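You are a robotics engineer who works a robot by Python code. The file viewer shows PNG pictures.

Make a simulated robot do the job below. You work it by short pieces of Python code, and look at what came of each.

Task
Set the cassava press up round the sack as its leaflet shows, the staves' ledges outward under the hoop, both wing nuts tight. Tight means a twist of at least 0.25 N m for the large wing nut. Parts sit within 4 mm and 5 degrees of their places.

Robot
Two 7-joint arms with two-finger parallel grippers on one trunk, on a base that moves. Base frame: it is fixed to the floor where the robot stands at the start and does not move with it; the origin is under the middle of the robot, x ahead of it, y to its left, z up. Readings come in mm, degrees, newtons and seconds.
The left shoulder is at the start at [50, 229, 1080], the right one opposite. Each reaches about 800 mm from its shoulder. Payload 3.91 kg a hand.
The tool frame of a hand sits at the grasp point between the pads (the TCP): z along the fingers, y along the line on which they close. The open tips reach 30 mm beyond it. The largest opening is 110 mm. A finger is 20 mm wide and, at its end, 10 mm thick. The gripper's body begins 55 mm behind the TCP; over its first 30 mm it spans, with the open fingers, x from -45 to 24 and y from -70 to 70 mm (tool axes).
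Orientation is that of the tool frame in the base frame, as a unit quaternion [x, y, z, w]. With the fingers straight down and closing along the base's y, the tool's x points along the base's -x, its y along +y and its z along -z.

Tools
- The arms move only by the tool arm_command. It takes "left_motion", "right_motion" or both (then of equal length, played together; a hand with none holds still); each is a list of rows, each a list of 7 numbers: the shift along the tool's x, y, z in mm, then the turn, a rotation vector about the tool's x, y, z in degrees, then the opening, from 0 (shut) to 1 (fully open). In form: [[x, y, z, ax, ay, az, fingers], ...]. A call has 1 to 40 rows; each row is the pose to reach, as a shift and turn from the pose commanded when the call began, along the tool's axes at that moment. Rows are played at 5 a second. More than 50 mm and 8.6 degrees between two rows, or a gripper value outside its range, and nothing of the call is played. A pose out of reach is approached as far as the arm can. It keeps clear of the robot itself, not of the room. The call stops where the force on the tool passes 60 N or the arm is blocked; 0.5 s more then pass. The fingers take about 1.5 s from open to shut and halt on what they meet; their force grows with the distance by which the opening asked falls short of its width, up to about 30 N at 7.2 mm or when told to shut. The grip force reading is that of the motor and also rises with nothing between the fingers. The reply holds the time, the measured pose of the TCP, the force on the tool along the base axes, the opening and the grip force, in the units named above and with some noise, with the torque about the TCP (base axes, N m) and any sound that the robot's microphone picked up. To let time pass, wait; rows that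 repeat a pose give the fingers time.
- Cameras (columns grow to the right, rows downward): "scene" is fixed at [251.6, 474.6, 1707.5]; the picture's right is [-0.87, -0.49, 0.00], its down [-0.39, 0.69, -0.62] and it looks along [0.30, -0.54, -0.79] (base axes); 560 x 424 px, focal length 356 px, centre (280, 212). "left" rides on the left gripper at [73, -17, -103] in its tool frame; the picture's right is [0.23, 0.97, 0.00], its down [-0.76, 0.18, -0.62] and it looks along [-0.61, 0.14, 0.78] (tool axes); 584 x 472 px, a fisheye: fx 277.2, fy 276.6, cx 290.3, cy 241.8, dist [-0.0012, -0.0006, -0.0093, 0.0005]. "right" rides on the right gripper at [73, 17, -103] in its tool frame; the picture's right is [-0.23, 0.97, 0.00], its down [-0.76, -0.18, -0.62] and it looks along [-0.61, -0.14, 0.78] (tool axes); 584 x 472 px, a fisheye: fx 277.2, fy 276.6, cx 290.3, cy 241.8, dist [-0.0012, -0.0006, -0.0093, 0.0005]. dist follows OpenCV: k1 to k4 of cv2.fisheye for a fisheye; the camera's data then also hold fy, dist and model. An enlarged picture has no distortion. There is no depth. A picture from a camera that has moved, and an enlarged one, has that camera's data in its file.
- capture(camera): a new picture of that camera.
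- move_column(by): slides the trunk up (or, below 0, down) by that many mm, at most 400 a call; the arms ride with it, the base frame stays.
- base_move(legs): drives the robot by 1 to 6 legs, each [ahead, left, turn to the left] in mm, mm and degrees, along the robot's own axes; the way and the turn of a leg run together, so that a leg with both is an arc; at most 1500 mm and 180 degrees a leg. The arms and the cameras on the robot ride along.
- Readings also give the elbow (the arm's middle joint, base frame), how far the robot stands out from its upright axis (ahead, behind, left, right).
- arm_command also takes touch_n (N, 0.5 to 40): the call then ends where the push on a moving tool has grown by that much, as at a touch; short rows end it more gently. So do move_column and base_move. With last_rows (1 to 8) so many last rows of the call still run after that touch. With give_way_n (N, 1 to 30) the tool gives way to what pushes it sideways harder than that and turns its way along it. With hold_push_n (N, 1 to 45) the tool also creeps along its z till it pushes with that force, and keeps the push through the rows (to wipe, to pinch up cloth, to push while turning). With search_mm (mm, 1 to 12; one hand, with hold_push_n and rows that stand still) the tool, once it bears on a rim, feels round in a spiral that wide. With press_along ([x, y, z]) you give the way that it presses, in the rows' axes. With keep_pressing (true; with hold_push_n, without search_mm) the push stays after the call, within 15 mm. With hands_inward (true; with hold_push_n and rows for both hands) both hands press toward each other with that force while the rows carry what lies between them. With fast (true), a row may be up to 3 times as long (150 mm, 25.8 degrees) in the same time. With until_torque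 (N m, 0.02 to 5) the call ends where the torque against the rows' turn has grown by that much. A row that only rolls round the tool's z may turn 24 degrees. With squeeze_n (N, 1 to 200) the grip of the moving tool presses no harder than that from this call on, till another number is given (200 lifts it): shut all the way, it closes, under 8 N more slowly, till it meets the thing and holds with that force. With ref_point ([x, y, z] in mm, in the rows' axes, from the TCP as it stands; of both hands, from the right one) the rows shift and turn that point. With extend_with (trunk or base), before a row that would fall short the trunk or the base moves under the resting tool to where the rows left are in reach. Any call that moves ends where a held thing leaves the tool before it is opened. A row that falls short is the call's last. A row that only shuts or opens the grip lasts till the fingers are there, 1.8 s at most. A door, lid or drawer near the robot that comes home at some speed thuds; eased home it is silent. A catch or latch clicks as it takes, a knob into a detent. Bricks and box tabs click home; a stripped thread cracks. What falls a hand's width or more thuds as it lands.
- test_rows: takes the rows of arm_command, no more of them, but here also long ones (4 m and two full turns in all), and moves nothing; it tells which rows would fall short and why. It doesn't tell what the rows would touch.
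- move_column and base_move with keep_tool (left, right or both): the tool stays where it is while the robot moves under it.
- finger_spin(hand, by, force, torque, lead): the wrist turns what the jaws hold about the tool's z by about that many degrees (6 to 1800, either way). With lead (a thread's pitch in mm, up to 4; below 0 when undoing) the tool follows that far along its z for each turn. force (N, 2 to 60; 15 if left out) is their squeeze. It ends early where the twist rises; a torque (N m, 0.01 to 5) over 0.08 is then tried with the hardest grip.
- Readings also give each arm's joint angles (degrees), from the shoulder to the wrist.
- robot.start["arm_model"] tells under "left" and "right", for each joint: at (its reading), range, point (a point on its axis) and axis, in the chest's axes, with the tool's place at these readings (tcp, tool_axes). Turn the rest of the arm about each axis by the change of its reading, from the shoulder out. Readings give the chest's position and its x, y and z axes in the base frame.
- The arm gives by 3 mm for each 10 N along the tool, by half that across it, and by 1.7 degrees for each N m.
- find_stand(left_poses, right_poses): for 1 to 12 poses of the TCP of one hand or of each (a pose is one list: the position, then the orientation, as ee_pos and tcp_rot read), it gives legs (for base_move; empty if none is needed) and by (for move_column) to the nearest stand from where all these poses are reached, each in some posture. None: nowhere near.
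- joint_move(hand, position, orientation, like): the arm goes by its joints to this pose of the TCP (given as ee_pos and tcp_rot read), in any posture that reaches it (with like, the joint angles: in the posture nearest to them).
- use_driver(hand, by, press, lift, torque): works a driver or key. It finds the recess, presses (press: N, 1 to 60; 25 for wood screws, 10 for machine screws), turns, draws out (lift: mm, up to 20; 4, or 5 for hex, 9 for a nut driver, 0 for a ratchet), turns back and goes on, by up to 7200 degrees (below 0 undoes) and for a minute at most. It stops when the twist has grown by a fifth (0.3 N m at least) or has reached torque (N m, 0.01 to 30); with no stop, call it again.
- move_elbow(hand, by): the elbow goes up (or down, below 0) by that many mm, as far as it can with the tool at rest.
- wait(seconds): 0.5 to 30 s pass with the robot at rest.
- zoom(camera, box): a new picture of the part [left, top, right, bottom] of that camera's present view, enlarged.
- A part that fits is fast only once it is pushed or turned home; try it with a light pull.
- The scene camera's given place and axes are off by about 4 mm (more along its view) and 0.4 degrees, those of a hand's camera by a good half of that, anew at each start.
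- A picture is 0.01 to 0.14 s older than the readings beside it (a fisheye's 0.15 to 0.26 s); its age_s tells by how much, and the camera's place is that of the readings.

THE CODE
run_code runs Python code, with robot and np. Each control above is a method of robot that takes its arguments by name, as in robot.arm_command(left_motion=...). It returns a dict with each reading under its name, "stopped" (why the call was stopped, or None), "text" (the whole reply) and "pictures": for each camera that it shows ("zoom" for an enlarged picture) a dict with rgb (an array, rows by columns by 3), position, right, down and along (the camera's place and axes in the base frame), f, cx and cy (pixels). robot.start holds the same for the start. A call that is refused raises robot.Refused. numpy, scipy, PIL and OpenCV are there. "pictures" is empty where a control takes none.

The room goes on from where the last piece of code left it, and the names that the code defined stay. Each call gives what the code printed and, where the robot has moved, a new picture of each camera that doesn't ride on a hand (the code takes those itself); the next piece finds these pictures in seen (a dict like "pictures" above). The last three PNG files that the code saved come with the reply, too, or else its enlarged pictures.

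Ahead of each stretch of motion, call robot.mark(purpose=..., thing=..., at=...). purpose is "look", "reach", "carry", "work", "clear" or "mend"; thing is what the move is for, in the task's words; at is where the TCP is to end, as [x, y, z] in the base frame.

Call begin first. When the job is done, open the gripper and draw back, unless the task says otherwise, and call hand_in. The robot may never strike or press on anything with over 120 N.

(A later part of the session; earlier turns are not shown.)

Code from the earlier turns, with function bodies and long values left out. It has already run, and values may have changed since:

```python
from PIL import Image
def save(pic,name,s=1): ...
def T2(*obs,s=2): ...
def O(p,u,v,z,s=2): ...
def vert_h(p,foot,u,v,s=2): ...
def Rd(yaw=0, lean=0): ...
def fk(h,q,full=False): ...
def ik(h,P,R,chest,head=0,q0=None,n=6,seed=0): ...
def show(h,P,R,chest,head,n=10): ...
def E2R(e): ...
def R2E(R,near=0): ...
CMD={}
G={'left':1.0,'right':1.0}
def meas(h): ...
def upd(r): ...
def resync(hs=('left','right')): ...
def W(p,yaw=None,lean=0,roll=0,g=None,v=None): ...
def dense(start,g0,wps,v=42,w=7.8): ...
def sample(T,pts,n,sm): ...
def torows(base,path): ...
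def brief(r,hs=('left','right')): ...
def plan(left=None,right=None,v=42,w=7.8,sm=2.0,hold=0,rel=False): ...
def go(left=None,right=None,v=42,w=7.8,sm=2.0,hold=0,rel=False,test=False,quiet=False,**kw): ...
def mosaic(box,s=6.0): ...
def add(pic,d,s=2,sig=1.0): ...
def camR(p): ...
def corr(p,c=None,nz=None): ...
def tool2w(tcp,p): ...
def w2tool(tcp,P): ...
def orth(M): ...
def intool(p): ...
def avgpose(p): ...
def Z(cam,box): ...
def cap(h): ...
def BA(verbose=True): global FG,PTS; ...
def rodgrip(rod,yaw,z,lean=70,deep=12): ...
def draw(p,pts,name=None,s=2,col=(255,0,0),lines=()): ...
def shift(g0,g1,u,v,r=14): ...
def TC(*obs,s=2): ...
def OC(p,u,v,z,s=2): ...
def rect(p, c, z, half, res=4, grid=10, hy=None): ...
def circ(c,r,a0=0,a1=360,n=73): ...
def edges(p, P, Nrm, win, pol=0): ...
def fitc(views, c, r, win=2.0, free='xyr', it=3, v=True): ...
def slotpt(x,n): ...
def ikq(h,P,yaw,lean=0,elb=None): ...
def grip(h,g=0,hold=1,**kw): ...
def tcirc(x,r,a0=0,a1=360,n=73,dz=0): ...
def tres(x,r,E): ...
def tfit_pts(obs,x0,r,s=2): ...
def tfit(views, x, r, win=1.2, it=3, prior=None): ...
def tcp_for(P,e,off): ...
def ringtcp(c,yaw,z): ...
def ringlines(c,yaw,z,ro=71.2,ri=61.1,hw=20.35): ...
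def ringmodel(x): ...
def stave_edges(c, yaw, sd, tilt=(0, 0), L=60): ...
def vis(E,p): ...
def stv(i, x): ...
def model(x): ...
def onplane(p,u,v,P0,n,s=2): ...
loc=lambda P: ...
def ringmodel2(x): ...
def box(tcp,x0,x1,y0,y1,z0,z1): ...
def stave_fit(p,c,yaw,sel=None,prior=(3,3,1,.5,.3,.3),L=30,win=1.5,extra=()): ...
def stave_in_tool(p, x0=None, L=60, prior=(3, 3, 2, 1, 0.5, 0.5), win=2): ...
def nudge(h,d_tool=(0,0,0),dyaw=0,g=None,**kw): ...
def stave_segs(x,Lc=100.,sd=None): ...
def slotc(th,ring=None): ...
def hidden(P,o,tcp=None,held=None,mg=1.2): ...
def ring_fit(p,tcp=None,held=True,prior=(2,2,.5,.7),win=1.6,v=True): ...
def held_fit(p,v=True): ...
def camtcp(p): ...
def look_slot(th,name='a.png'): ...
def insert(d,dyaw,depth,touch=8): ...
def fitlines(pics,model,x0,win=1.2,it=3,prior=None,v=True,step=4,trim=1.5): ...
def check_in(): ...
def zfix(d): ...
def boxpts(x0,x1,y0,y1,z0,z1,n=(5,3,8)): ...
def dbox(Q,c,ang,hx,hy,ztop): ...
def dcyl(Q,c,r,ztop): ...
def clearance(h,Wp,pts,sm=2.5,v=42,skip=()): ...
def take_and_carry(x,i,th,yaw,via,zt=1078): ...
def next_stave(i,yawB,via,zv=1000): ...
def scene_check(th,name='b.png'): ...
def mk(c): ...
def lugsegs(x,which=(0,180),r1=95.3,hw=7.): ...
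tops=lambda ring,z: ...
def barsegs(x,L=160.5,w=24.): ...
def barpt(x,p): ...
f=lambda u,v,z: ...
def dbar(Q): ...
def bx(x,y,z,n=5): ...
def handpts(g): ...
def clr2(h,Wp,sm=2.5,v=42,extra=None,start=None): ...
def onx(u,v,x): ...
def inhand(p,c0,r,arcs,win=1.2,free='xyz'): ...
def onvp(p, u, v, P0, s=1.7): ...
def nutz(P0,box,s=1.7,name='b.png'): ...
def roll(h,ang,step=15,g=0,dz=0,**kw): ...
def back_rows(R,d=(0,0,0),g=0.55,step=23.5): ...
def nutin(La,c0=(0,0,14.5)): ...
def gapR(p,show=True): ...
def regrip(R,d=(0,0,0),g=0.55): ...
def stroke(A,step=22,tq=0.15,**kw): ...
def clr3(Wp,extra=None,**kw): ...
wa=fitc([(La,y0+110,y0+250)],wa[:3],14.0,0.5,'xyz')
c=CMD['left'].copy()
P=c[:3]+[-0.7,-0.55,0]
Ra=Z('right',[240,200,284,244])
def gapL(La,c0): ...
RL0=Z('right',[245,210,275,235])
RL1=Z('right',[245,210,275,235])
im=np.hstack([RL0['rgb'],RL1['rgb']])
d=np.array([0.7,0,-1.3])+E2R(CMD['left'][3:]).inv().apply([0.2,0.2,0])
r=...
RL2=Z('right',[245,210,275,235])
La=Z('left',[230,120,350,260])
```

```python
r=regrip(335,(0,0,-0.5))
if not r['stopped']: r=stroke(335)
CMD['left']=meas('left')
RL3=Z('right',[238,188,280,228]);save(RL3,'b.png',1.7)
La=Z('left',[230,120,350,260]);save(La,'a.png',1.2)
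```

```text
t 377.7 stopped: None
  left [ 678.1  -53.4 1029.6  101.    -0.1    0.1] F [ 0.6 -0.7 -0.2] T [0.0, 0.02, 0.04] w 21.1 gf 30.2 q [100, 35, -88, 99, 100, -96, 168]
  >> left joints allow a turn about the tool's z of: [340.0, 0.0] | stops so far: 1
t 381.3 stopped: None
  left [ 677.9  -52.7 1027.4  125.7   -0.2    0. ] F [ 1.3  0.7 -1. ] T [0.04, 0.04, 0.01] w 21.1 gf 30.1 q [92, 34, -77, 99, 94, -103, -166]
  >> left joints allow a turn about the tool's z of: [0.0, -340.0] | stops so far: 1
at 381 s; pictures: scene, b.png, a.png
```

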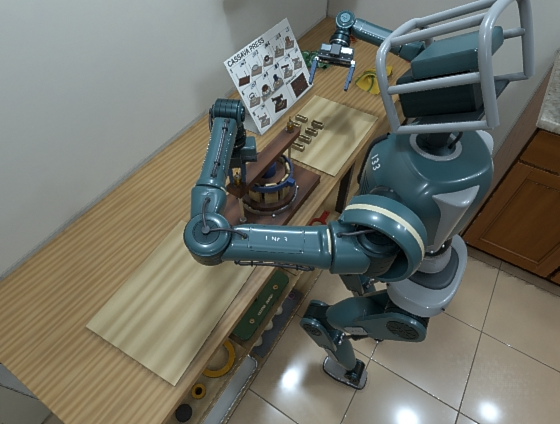

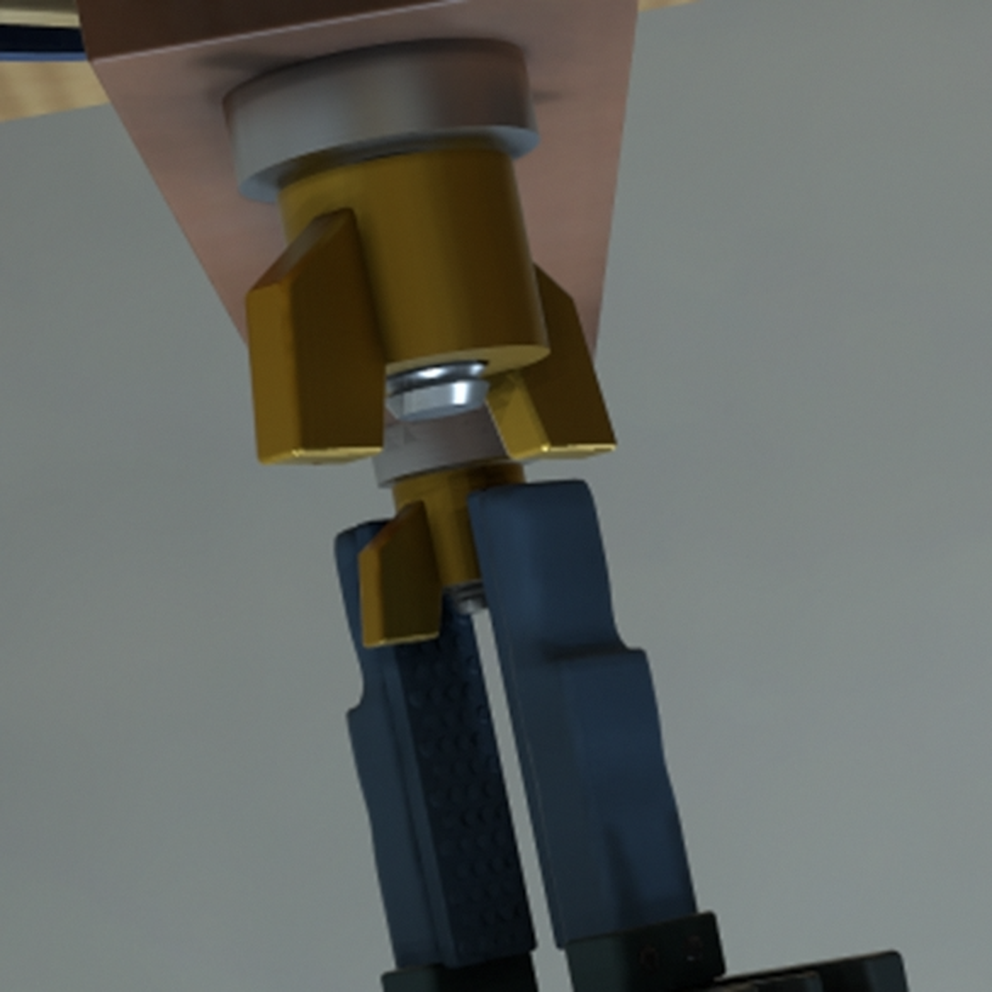

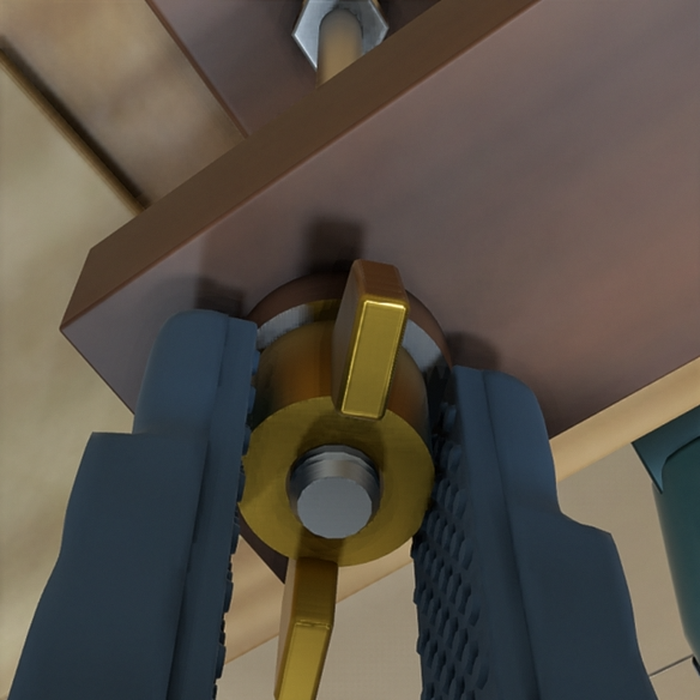

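```python
o=nutin(La,(-0.8,0,15));print(o)
r=regrip(335,(float(np.clip(o[0],-1,1)),0,-1.0))
y_start=meas('left')[3]
if not r['stopped']: r=stroke(335,step=11,tq=0.12)
print(r['text'].split('\n')[-1])
CMD['left']=meas('left')
RL4=Z('right',[238,188,280,228]);save(RL4,'b.png',1.7)
La=Z('left',[230,120,350,260]);save(La,'a.png',1.2)
```

```text
[-0.8  0.  16.5]
t 386.7 stopped: None
  left [ 677.4  -54.  1030.4  100.7   -0.1    0.1] F [-0.4  0.4  0.6] T [0.0, -0.01, 0.02] w 20.0 gf 29.8 q [101, 35, -88, 99, 100, -97, 168]
  >> left joints allow a turn about the tool's z of: [340.0, 0.0] | stops so far: 1
t 393.3 stopped: None
  left [ 677.9  -53.1 1027.8  125.6    0.2    0.2] F [-0.1  0.3  3.2] T [0.03, 0.02, 0.1] w 19.5 gf 30.3 q [91, 34, -76, 99, 93, -104, -166]
  >> left joints allow a turn about the tool's z of: [0.0, -340.0] | stops so far: 1
stops so far: 1
at 393 s; pictures: scene, b.png, a.png
```

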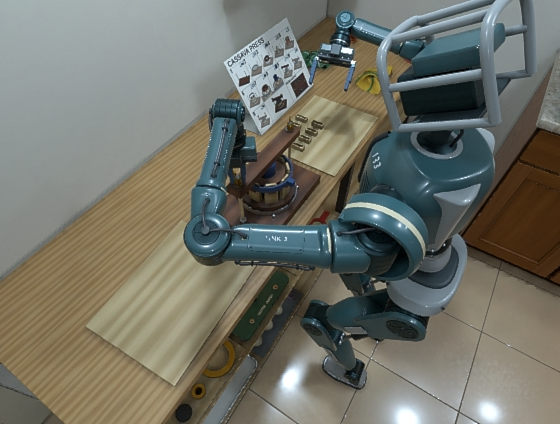

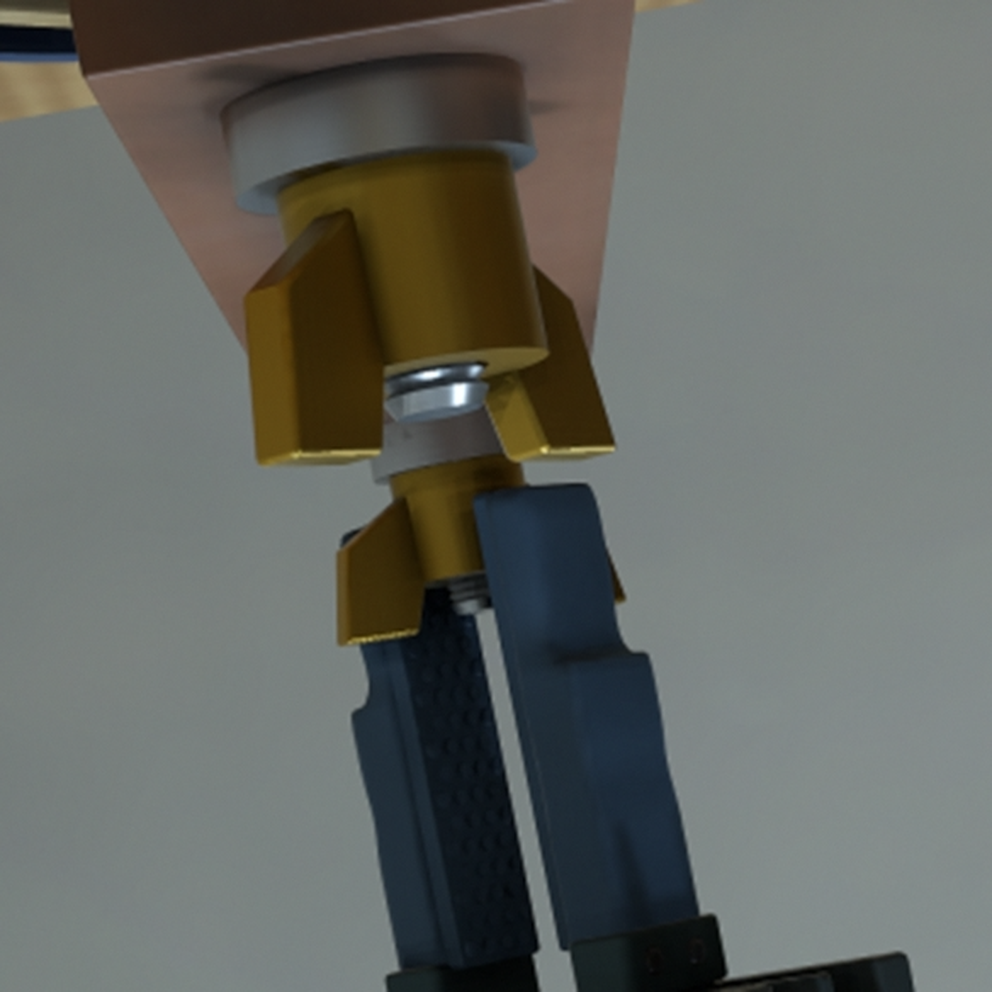

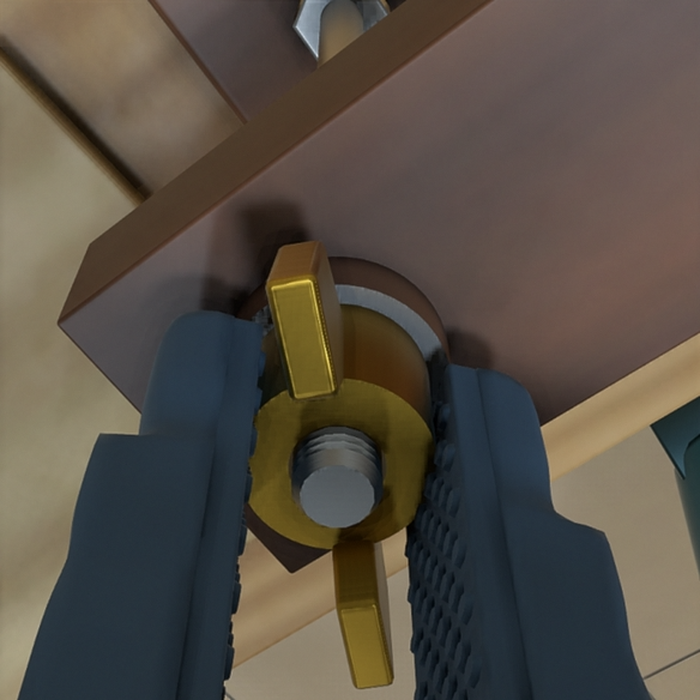

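```python
r=regrip(182,(0,0,0.5))
y_start=meas('left')[3]
if not r['stopped']: r=stroke(182,step=6,tq=0.33)
print(r['text'].split('\n')[-1],(y_start-meas('left')[3])%360)
CMD['left']=meas('left')
RL5=Z('right',[238,188,280,228]);save(RL5,'b.png',1.7)
La=Z('left',[230,120,350,260]);save(La,'a.png',1.2)
```

```text
t 397.5 stopped: None
  left [ 678.8  -53.1 1027.1  -52.1    0.1    0.1] F [ 1.   0.8 -0.2] T [0.05, -0.06, 0.03] w 19.6 gf 29.6 q [95, 35, -82, 100, 96, -100, 16]
  >> left joints allow a turn about the tool's z of: [180.0, -160.0] | stops so far: 1
t 405.7 stopped: None
  left [ 678.5  -52.2 1026.2  126.3   -0.3   -0. ] F [-0.1  0.2  1.2] T [0.01, -0.03, 0.25] w 19.7 gf 30.0 q [90, 34, -76, 100, 93, -104, -165]
  >> left joints allow a turn about the tool's z of: [0.0, -340.0] | stops so far: 1
stops so far: 1 181.69063854839462
at 406 s; pictures: scene, b.png, a.png
```

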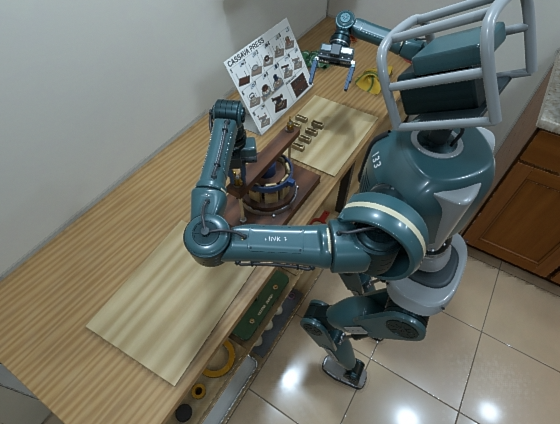

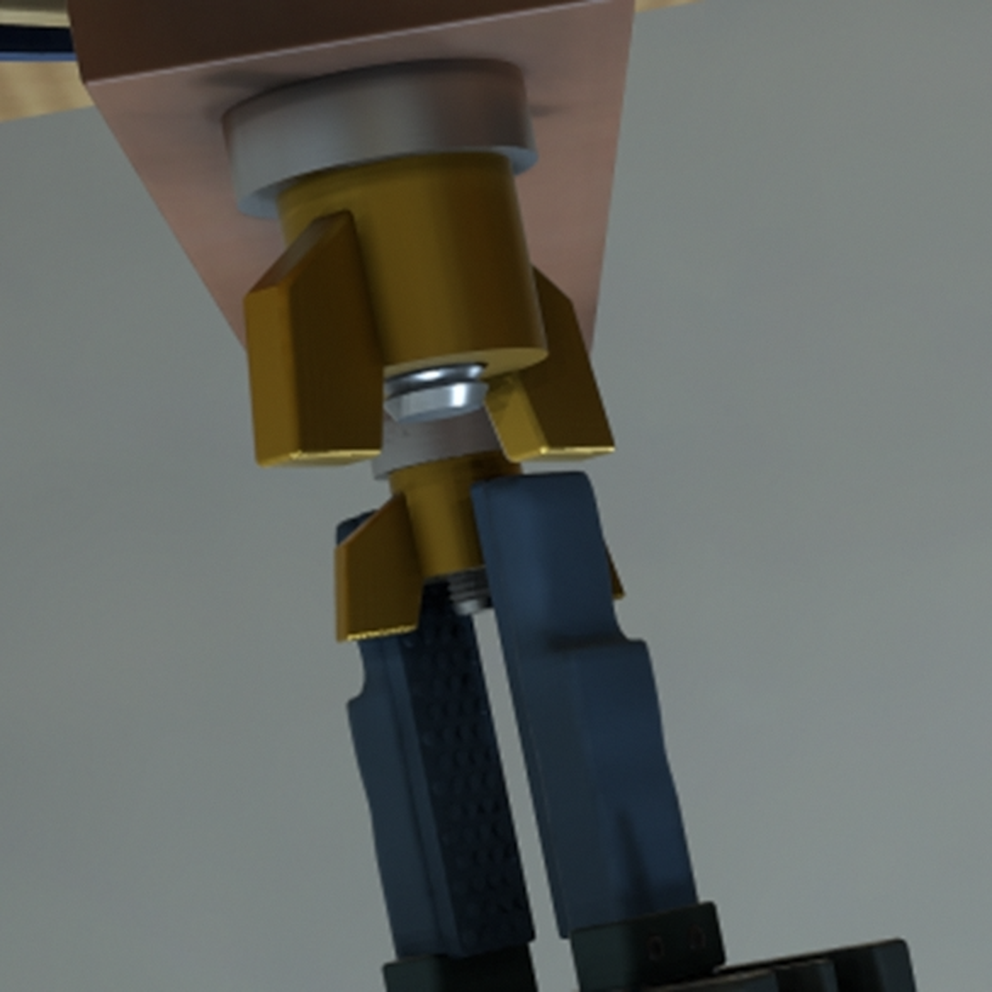

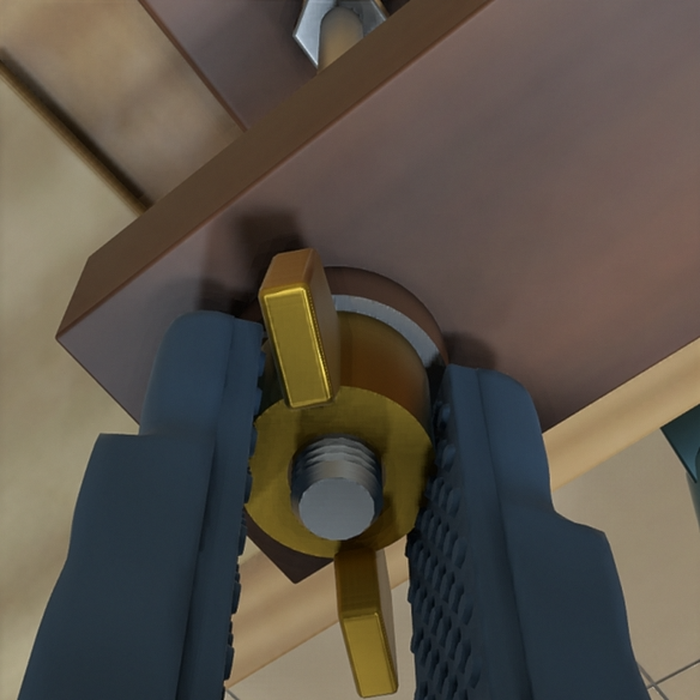

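```python
r=regrip(180,(0,0,-0.3))
y_start=meas('left')[3]
if not r['stopped']: r=stroke(125,step=7,tq=0.38)
print(r['text'].split('\n')[-1],(y_start-meas('left')[3])%360)
CMD['left']=meas('left')
RL6=Z('right',[238,188,280,228]);save(RL6,'b.png',1.7)
La=Z('left',[230,120,350,260]);save(La,'a.png',1.2)
print([k for k in robot.capture(camera='left').keys()])
```

```text
t 409.8 stopped: None
  left [ 678.8  -52.6 1026.2  306.     0.1   -0.2] F [-0.5  0.   0. ] T [0.03, -0.04, 0.06] w 19.9 gf 30.8 q [97, 35, -84, 100, 98, -98, 14]
  >> left joints allow a turn about the tool's z of: [180.0, -160.0] | stops so far: 1
t 412.5 stopped: stopped in row 6 (left hand): the torque grew by the amount asked; the commanded pose is now the measured one
  left [ 678.6  -52.3 1026.   269.7    0.4   -0.1] F [0.5 0.2 0.8] T [-0.04, -0.04, -0.01] w 19.9 gf 29.9 q [95, 35, -83, 100, 96, -99, -22]
  >> left joints allow a turn about the tool's z of: [150.0, -190.0] | stops so far: 1 | stopped in row 6 (left hand): the torque grew by the amount asked; the commanded pose is now the measured one
stopped in row 6 (left hand): the torque grew by the amount asked; the commanded pose is now the measured one 36.32275529986134
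['stopped', 'text', 'taken', 'pictures']
at 414 s; pictures: scene, b.png, a.png
```

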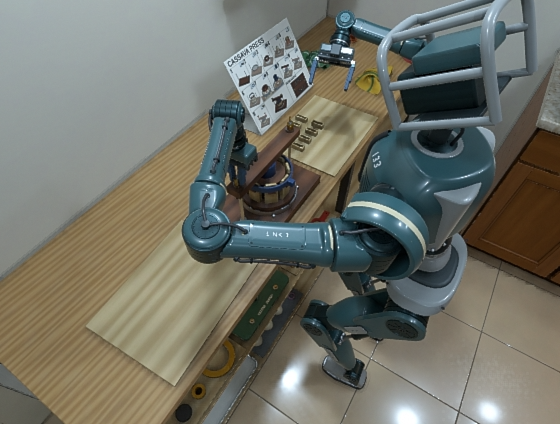

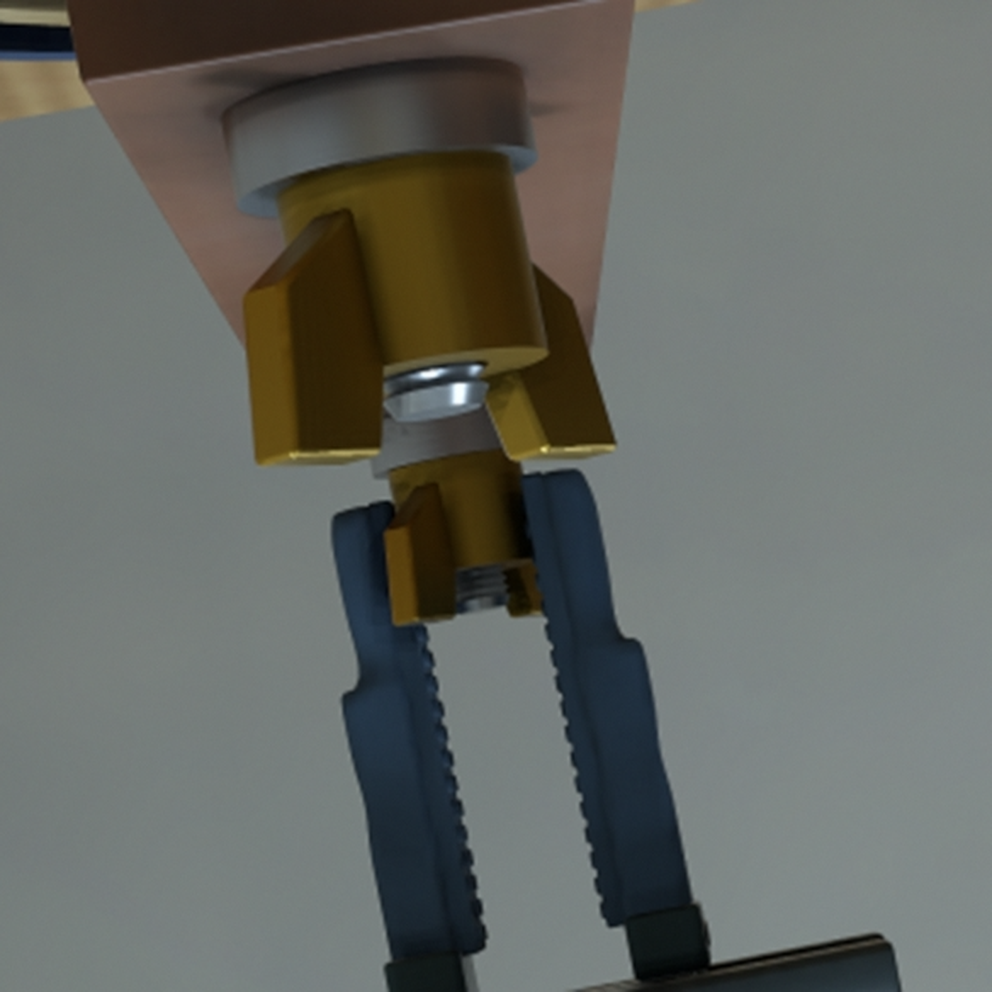

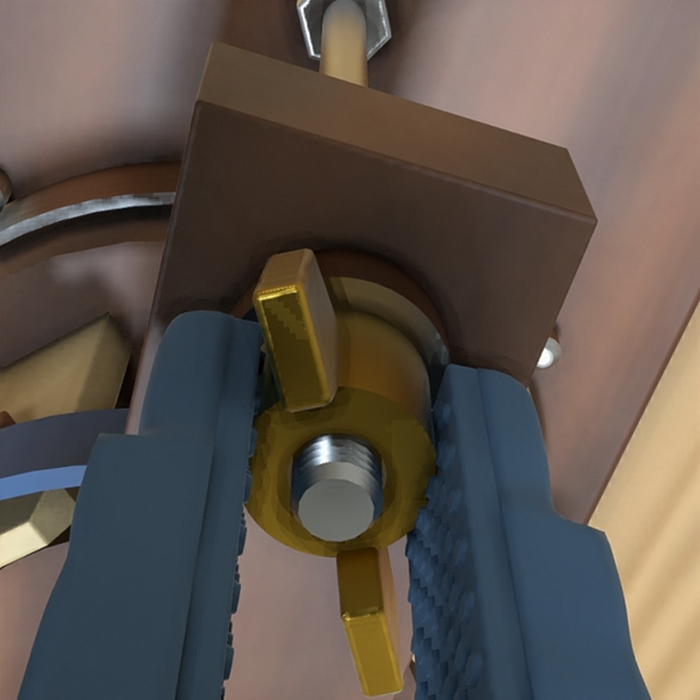

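```python
y_start=meas('left')[3]
r=stroke(31,step=2.6,tq=0.55)
print(r['text'].split('\n')[-1],(y_start-meas('left')[3])%360)
CMD['left']=meas('left')
RL7=Z('right',[238,188,280,228]);save(RL7,'b.png',1.7)
La=Z('left',[230,120,350,260]);save(La,'a.png',1.2)
```

```text
t 418.0 stopped: None
  left [ 678.7  -52.  1026.   239.7    0.5    0.1] F [-0.7 -1.4 -0.4] T [0.12, -0.09, 0.38] w 21.0 gf 29.4 q [94, 35, -81, 100, 96, -100, -52]
  >> left joints allow a turn about the tool's z of: [110.0, -230.0] | stops so far: 1
stops so far: 1 29.93099840712091
at 419 s; pictures: scene, b.png, a.png
```

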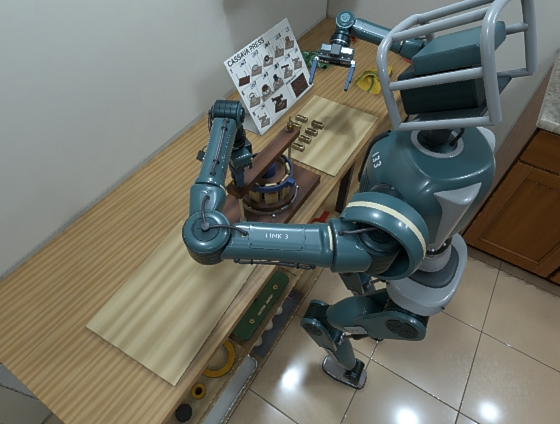

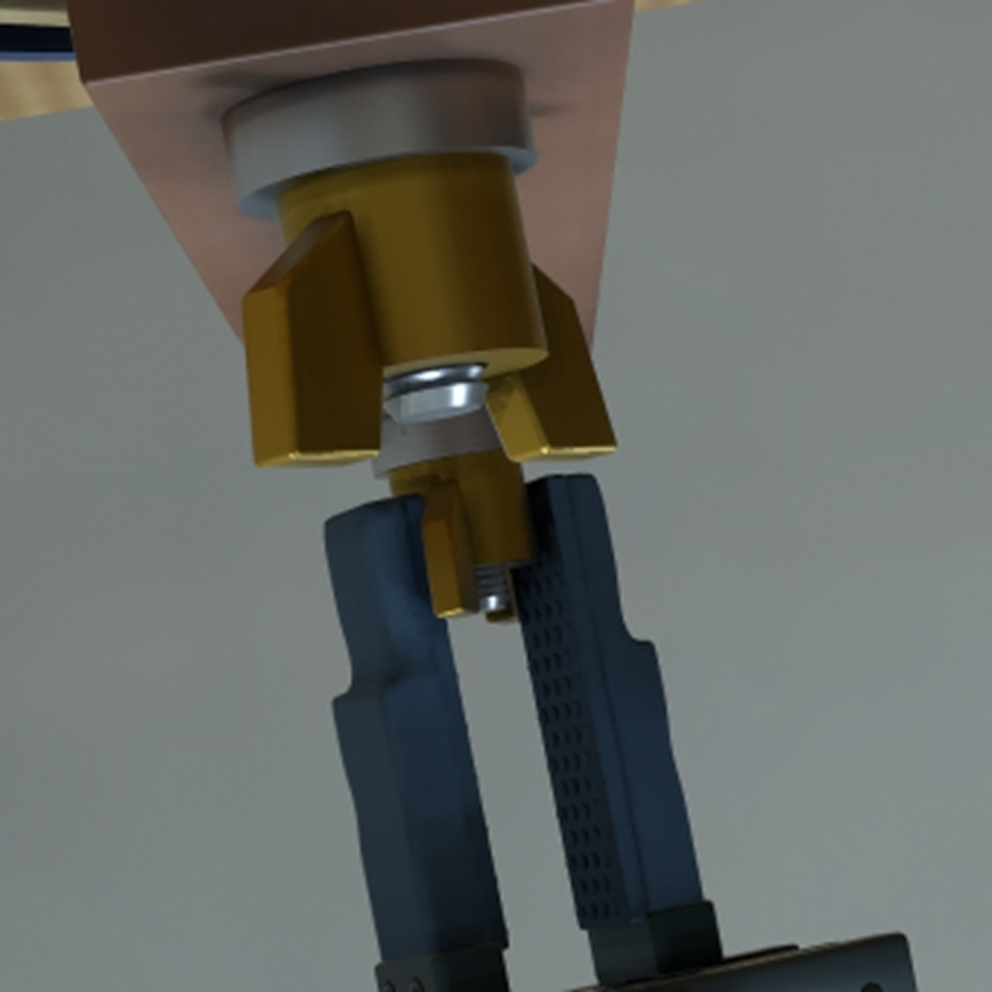

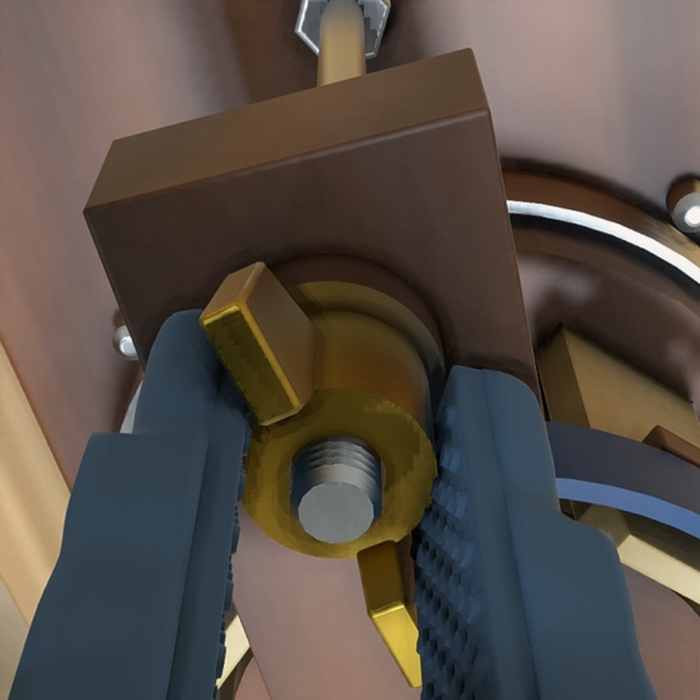

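```python
CMD['left'][3]=-120.3-0.6;CMD['left'][4:]=[0.2,0];c=CMD['left'].copy();print(c)
robot.mark(purpose='clear',thing='wing nut',at=[c[0],c[1],1070])
r=grip('left',0.36,hold=0)
m_=meas('left');CMD['left'][3]=m_[3];CMD['left'][4:]=m_[4:];c=CMD['left'].copy();print(c)
Wp=[W([c[0],c[1],1068],c[3],v=20),W([669,-187,1080],-17),W([661,-322.3,1074],82),W([661,-322.3,1060],87,v=14),W([661,-322.3,1028.5],87,v=14)]
clr3(Wp,sm=2.2,w=20)
t=go(left=Wp,sm=2.2,w=20,test=True)
if 'every row' in t['text']:
    robot.mark(purpose='reach',thing='wing nut',at=[661,-322.3,1028.5])
    r=go(left=Wp,sm=2.2,w=20,fast=True,hold=1)
    La=Z('left',[230,120,350,260]);save(La,'a.png',1.4)
    Ra=Z('right',[238,188,280,228]);save(Ra,'b.png',1.4)
    o=nutin(La,(0,0,16.5));print(o)
```

```text
[ 678.7  -52.  1026.  -120.9    0.2    0. ]
t 419.7 stopped: None
  left [ 678.7  -52.1 1026.1 -121.1    0.5    0.1] F [0.7 1.2 0.1] T [0.02, -0.01, -0.01] w 40.2 gf 0.0 q [94, 35, -81, 100, 96, -100, -53]
  >> left joints allow a turn about the tool's z of: [110.0, -230.0] | stops so far: 1
[ 678.7  -52.  1026.  -121.1    0.5    0.1]
([679.0, -52.0, 1030.0, -121.0], {'rod0': 14, 'bar': 11})
([679.0, -52.0, 1044.0, -121.0], {'rod0': 14, 'bar': 17})
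([678.0, -56.0, 1060.0, -118.0], {'rod0': 14})
([677.0, -72.0, 1069.0, -106.0], {'rod0': 18})
([675.0, -97.0, 1072.0, -87.0], {'rod0': 27})
([665.0, -253.0, 1077.0, 31.0], {'nutR': 29})
([664.0, -280.0, 1076.0, 51.0], {'nutR': 24})
([662.0, -305.0, 1074.0, 70.0], {'rod1': 29, 'nutR': 22})
([661.0, -320.0, 1067.0, 82.0], {'rod1': 24, 'nutR': 15})
([661.0, -322.0, 1054.0, 87.0], {'rod1': 15, 'nutR': 2})
([661.0, -322.0, 1041.0, 87.0], {'rod1': 14, 'nutR': -7, 'bar': 25})
([661.0, -322.0, 1031.0, 87.0], {'rod1': 14, 'nutR': -7, 'bar': 15})
([661.0, -322.0, 1028.0, 87.0], {'rod1': 14, 'nutR': -7, 'bar': 12})
18 rows: every row is in reach
t 423.6 stopped: None
  left [ 657.9 -324.1 1027.5   86.7    0.1    0.2] F [0.2 0.3 0.6] T [0.0, 0.02, 0.0] w 40.2 gf 0.0 q [105, -13, -96, 60, 108, -90, 161]
  >> left joints allow a turn about the tool's z of: [330.0, -10.0] | stops so far: 1
[-0.4 -2.4 16.8]
at 424 s; pictures: scene, a.png, b.png
```

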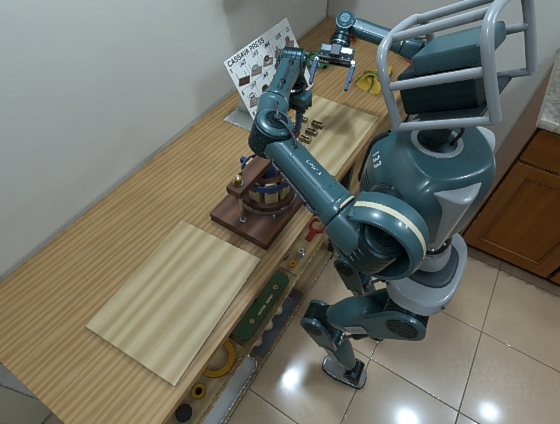

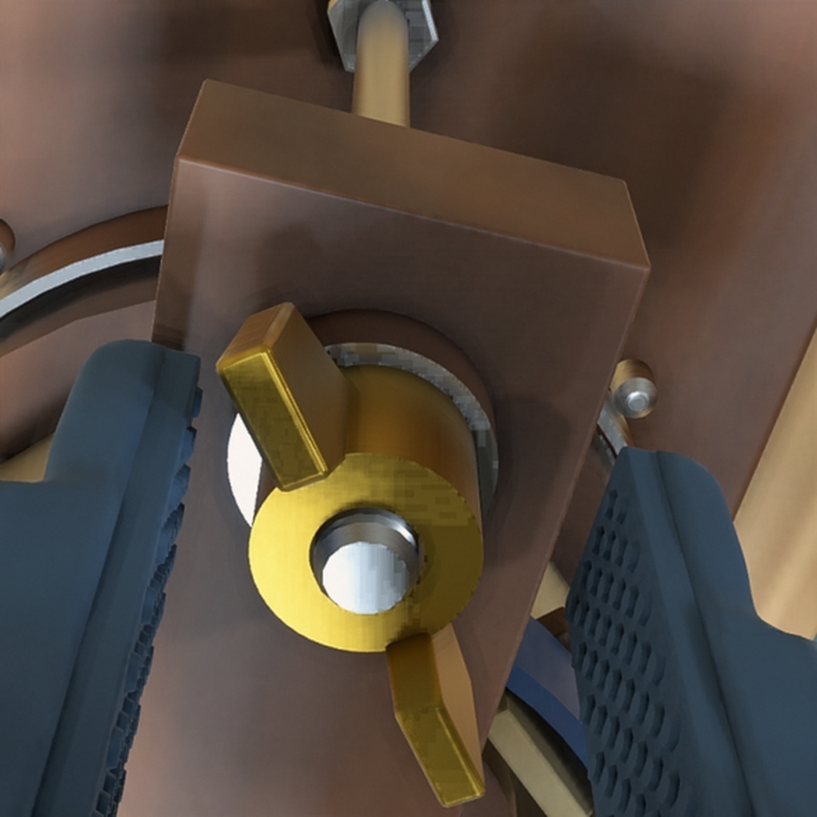

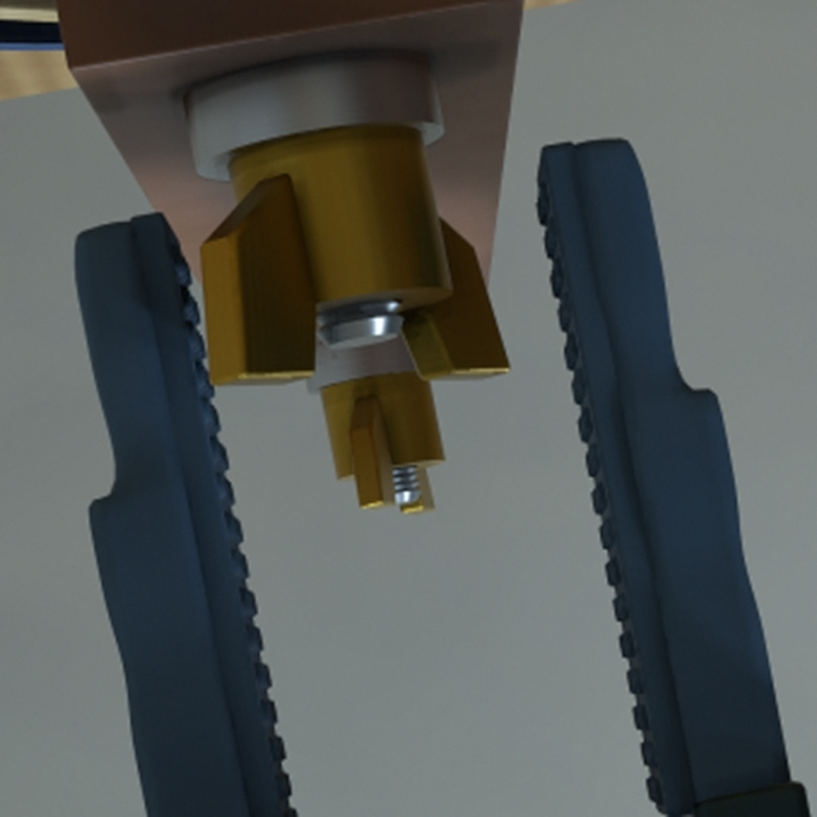

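```python
d=[-0.4,-2.1,0]
r=upd(robot.arm_command(left_motion=[d+[0,0,0,0.28],d+[0,0,0,0],d+[0,0,0,0]]));G['left']=0;brief(r,['left'])
CMD['left']=meas('left')
robot.mark(purpose='work',thing='wing nut',at=[660.7,-322.6,1027.5])
y_start=meas('left')[3]
r=stroke(210,step=6,tq=0.42)
print(r['text'].split('\n')[-1],(y_start-meas('left')[3])%360)
CMD['left']=meas('left')
Ra=Z('right',[238,188,280,228]);save(Ra,'b.png',1.4)
La=Z('left',[230,120,350,260]);save(La,'a.png',1.2)
```

```text
t 424.5 stopped: None
  left [ 660.9 -323.4 1027.7   86.7    0.1    0.2] F [-0.1 -0.1  0.3] T [0.01, 0.07, 0.01] w 20.5 gf 30.1 q [105, -14, -96, 59, 108, -90, 161]
  >> left joints allow a turn about the tool's z of: [330.0, -10.0] | stops so far: 1
t 430.8 stopped: stopped in row 16 (left hand): the torque grew by the amount asked; the commanded pose is now the measured one
  left [ 660.8 -323.3 1027.3    4.8    0.1    0.1] F [0.3 0.7 0. ] T [-0.04, 0.05, 0.04] w 20.5 gf 29.6 q [102, -13, -92, 59, 103, -92, 80]
  >> left joints allow a turn about the tool's z of: [250.0, -90.0] | stops so far: 1 | stopped in row 16 (left hand): the torque grew by the amount asked; the commanded pose is now the measured one
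stopped in row 16 (left hand): the torque grew by the amount asked; the commanded pose is now the measured one 81.86104030061068
at 432 s; pictures: scene, b.png, a.png
```

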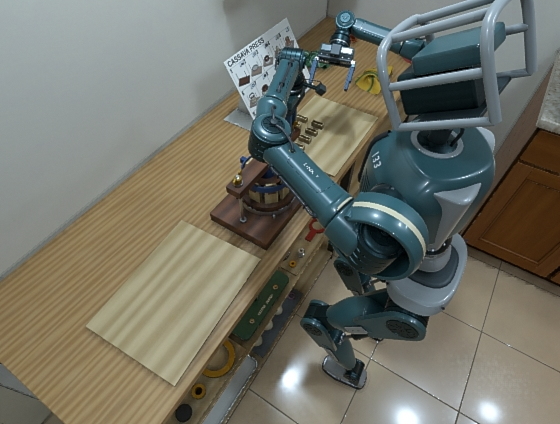

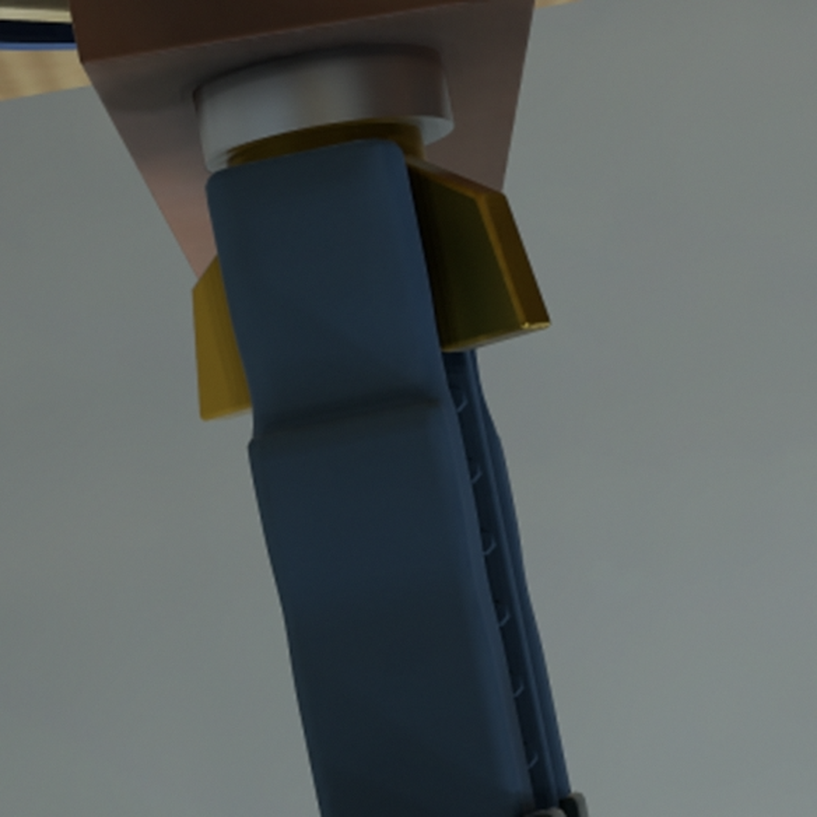

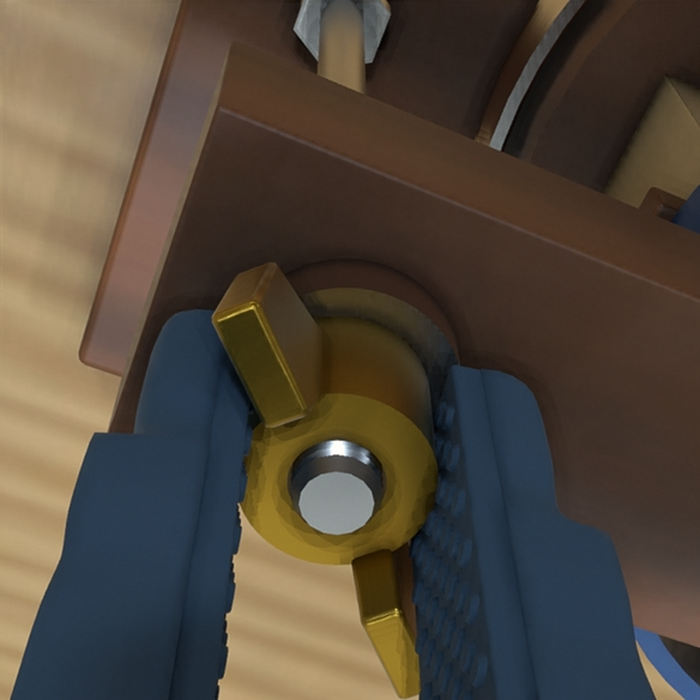

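```python
y_start=meas('left')[3]
r=stroke(12,step=2,tq=0.58)
print(r['text'].split('\n')[-1],(y_start-meas('left')[3])%360)
CMD['left']=meas('left')
Ra=Z('right',[185,110,335,260]);save(Ra,'b.png',1.7)
La=Z('left',[230,120,350,260]);save(La,'a.png',1.2)
```

```text
t 437.2 stopped: None
  left [ 660.8 -323.3 1027.3   -6.2    0.1    0. ] F [-1.  -1.  -0.2] T [0.22, -0.04, 0.36] w 20.8 gf 29.9 q [102, -13, -91, 60, 102, -93, 69]
  >> left joints allow a turn about the tool's z of: [240.0, -110.0] | stops so far: 1
stops so far: 1 11.002835762910603
at 438 s; pictures: scene, b.png, a.png
```

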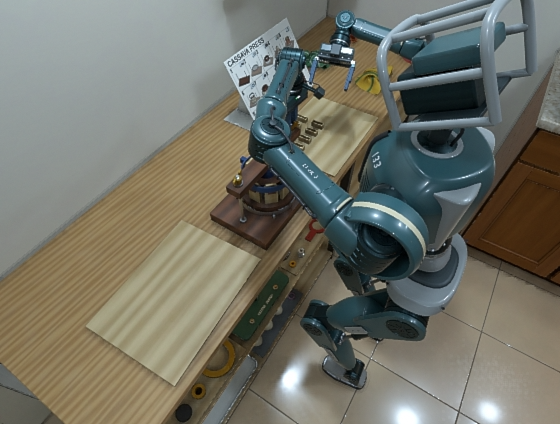

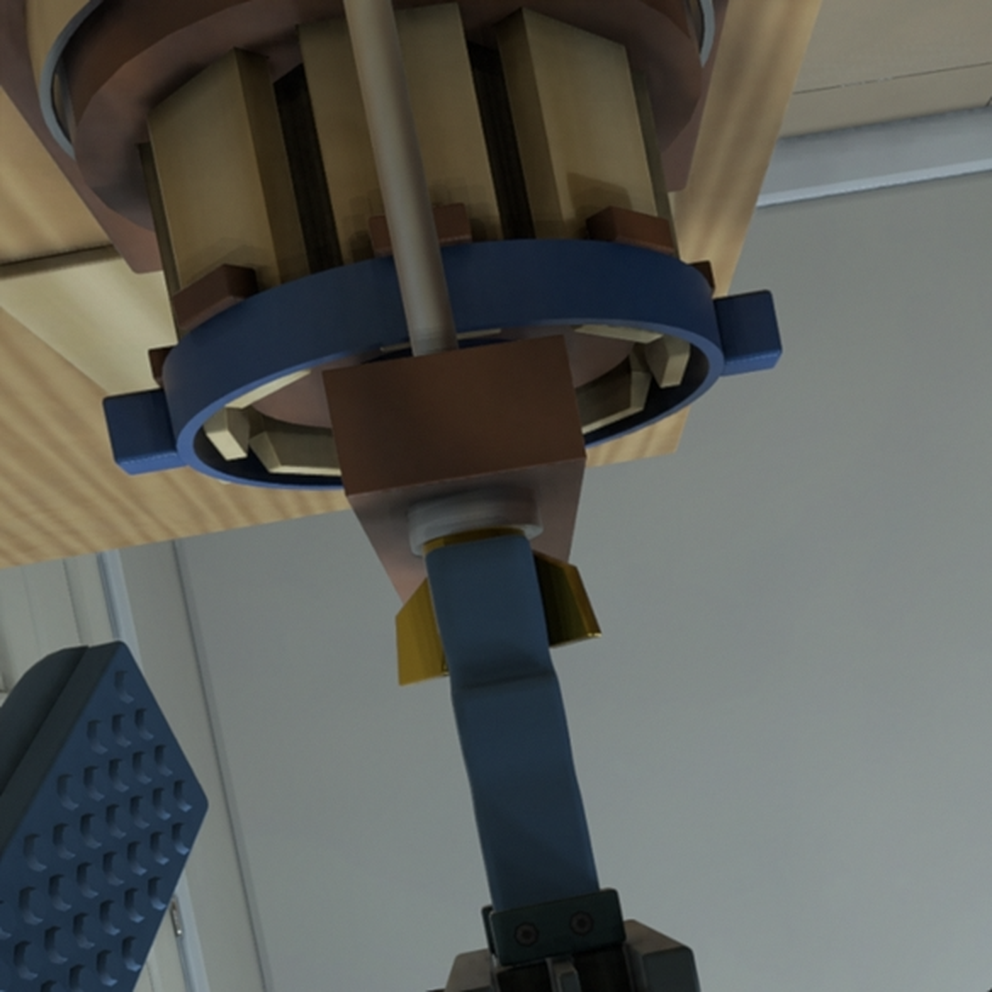

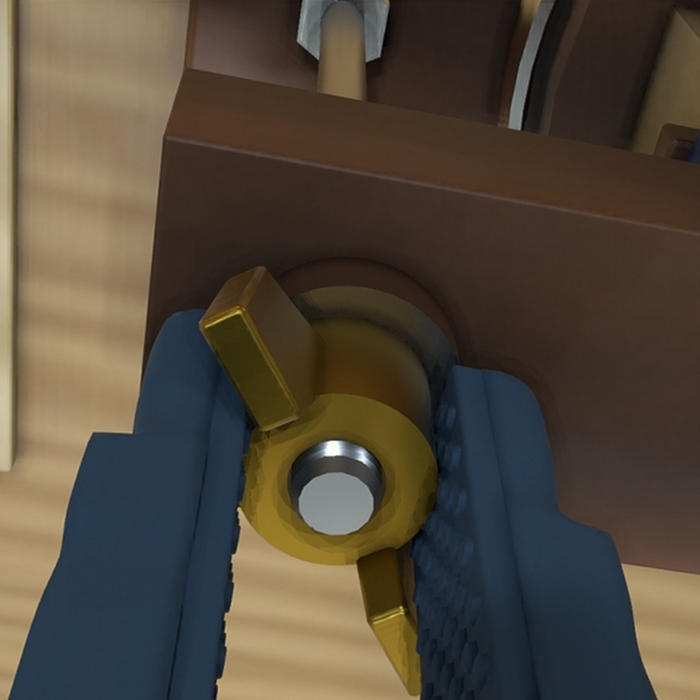

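```python
robot.mark(purpose='clear',thing='wing nut',at=[610,250,1070])
r=grip('left',0.4,hold=0)
CMD['left']=meas('left');c=CMD['left'].copy()
Wp=[W([c[0],c[1],1072],c[3],v=20),W([620,-200,1092],c[3],g=0.8),W([600,50,1090],-15,g=1),W([610,250,1070],-25,g=1)]
clr3(Wp,sm=2.5)
t=go(left=Wp,sm=2.5,test=True)
if 'every row' in t['text']:
    r=go(left=Wp,sm=2.5)
    MF=mosaic([200,105,335,255]);save(MF,'a.png',1.3)
    Ra=Z('right',[180,100,340,260]);save(Ra,'b.png',1.8)
    ML=mosaic([218,12,318,140]);save(ML,'c.png',1.5)
```

```text
t 438.7 stopped: None
  left [ 660.8 -323.3 1027.3   -7.1    0.1    0. ] F [ 0.3  0.7 -0.1] T [0.04, 0.02, 0.0] w 43.8 gf 0.1 q [102, -13, -91, 60, 102, -93, 68]
  >> left joints allow a turn about the tool's z of: [240.0, -110.0] | stops so far: 1
([661.0, -323.0, 1031.0, -7.0], {'rod1': 16, 'nutR': -5, 'bar': 12})
([661.0, -323.0, 1043.0, -7.0], {'rod1': 16, 'nutR': -5, 'bar': 18})
([660.0, -320.0, 1060.0, -7.0], {'rod1': 17, 'nutR': -4})
([654.0, -302.0, 1073.0, -7.0], {'rod1': 20, 'nutR': 11})
([642.0, -267.0, 1081.0, -7.0], {'rod1': 27, 'nutR': 23})
19 rows: every row is in reach
t 443.0 stopped: None
  left [ 609.7  249.6 1070.5  -25.3   -0.2    0.2] F [-0.4 -0.4 -0.2] T [0.01, 0.03, 0.01] w 109.7 gf 0.0 q [102, 82, -80, 106, 98, -111, 3]
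  >> left joints allow a turn about the tool's z of: [170.0, -160.0] | stops so far: 1
at 443 s; pictures: scene, a.png, b.png, c.png
```

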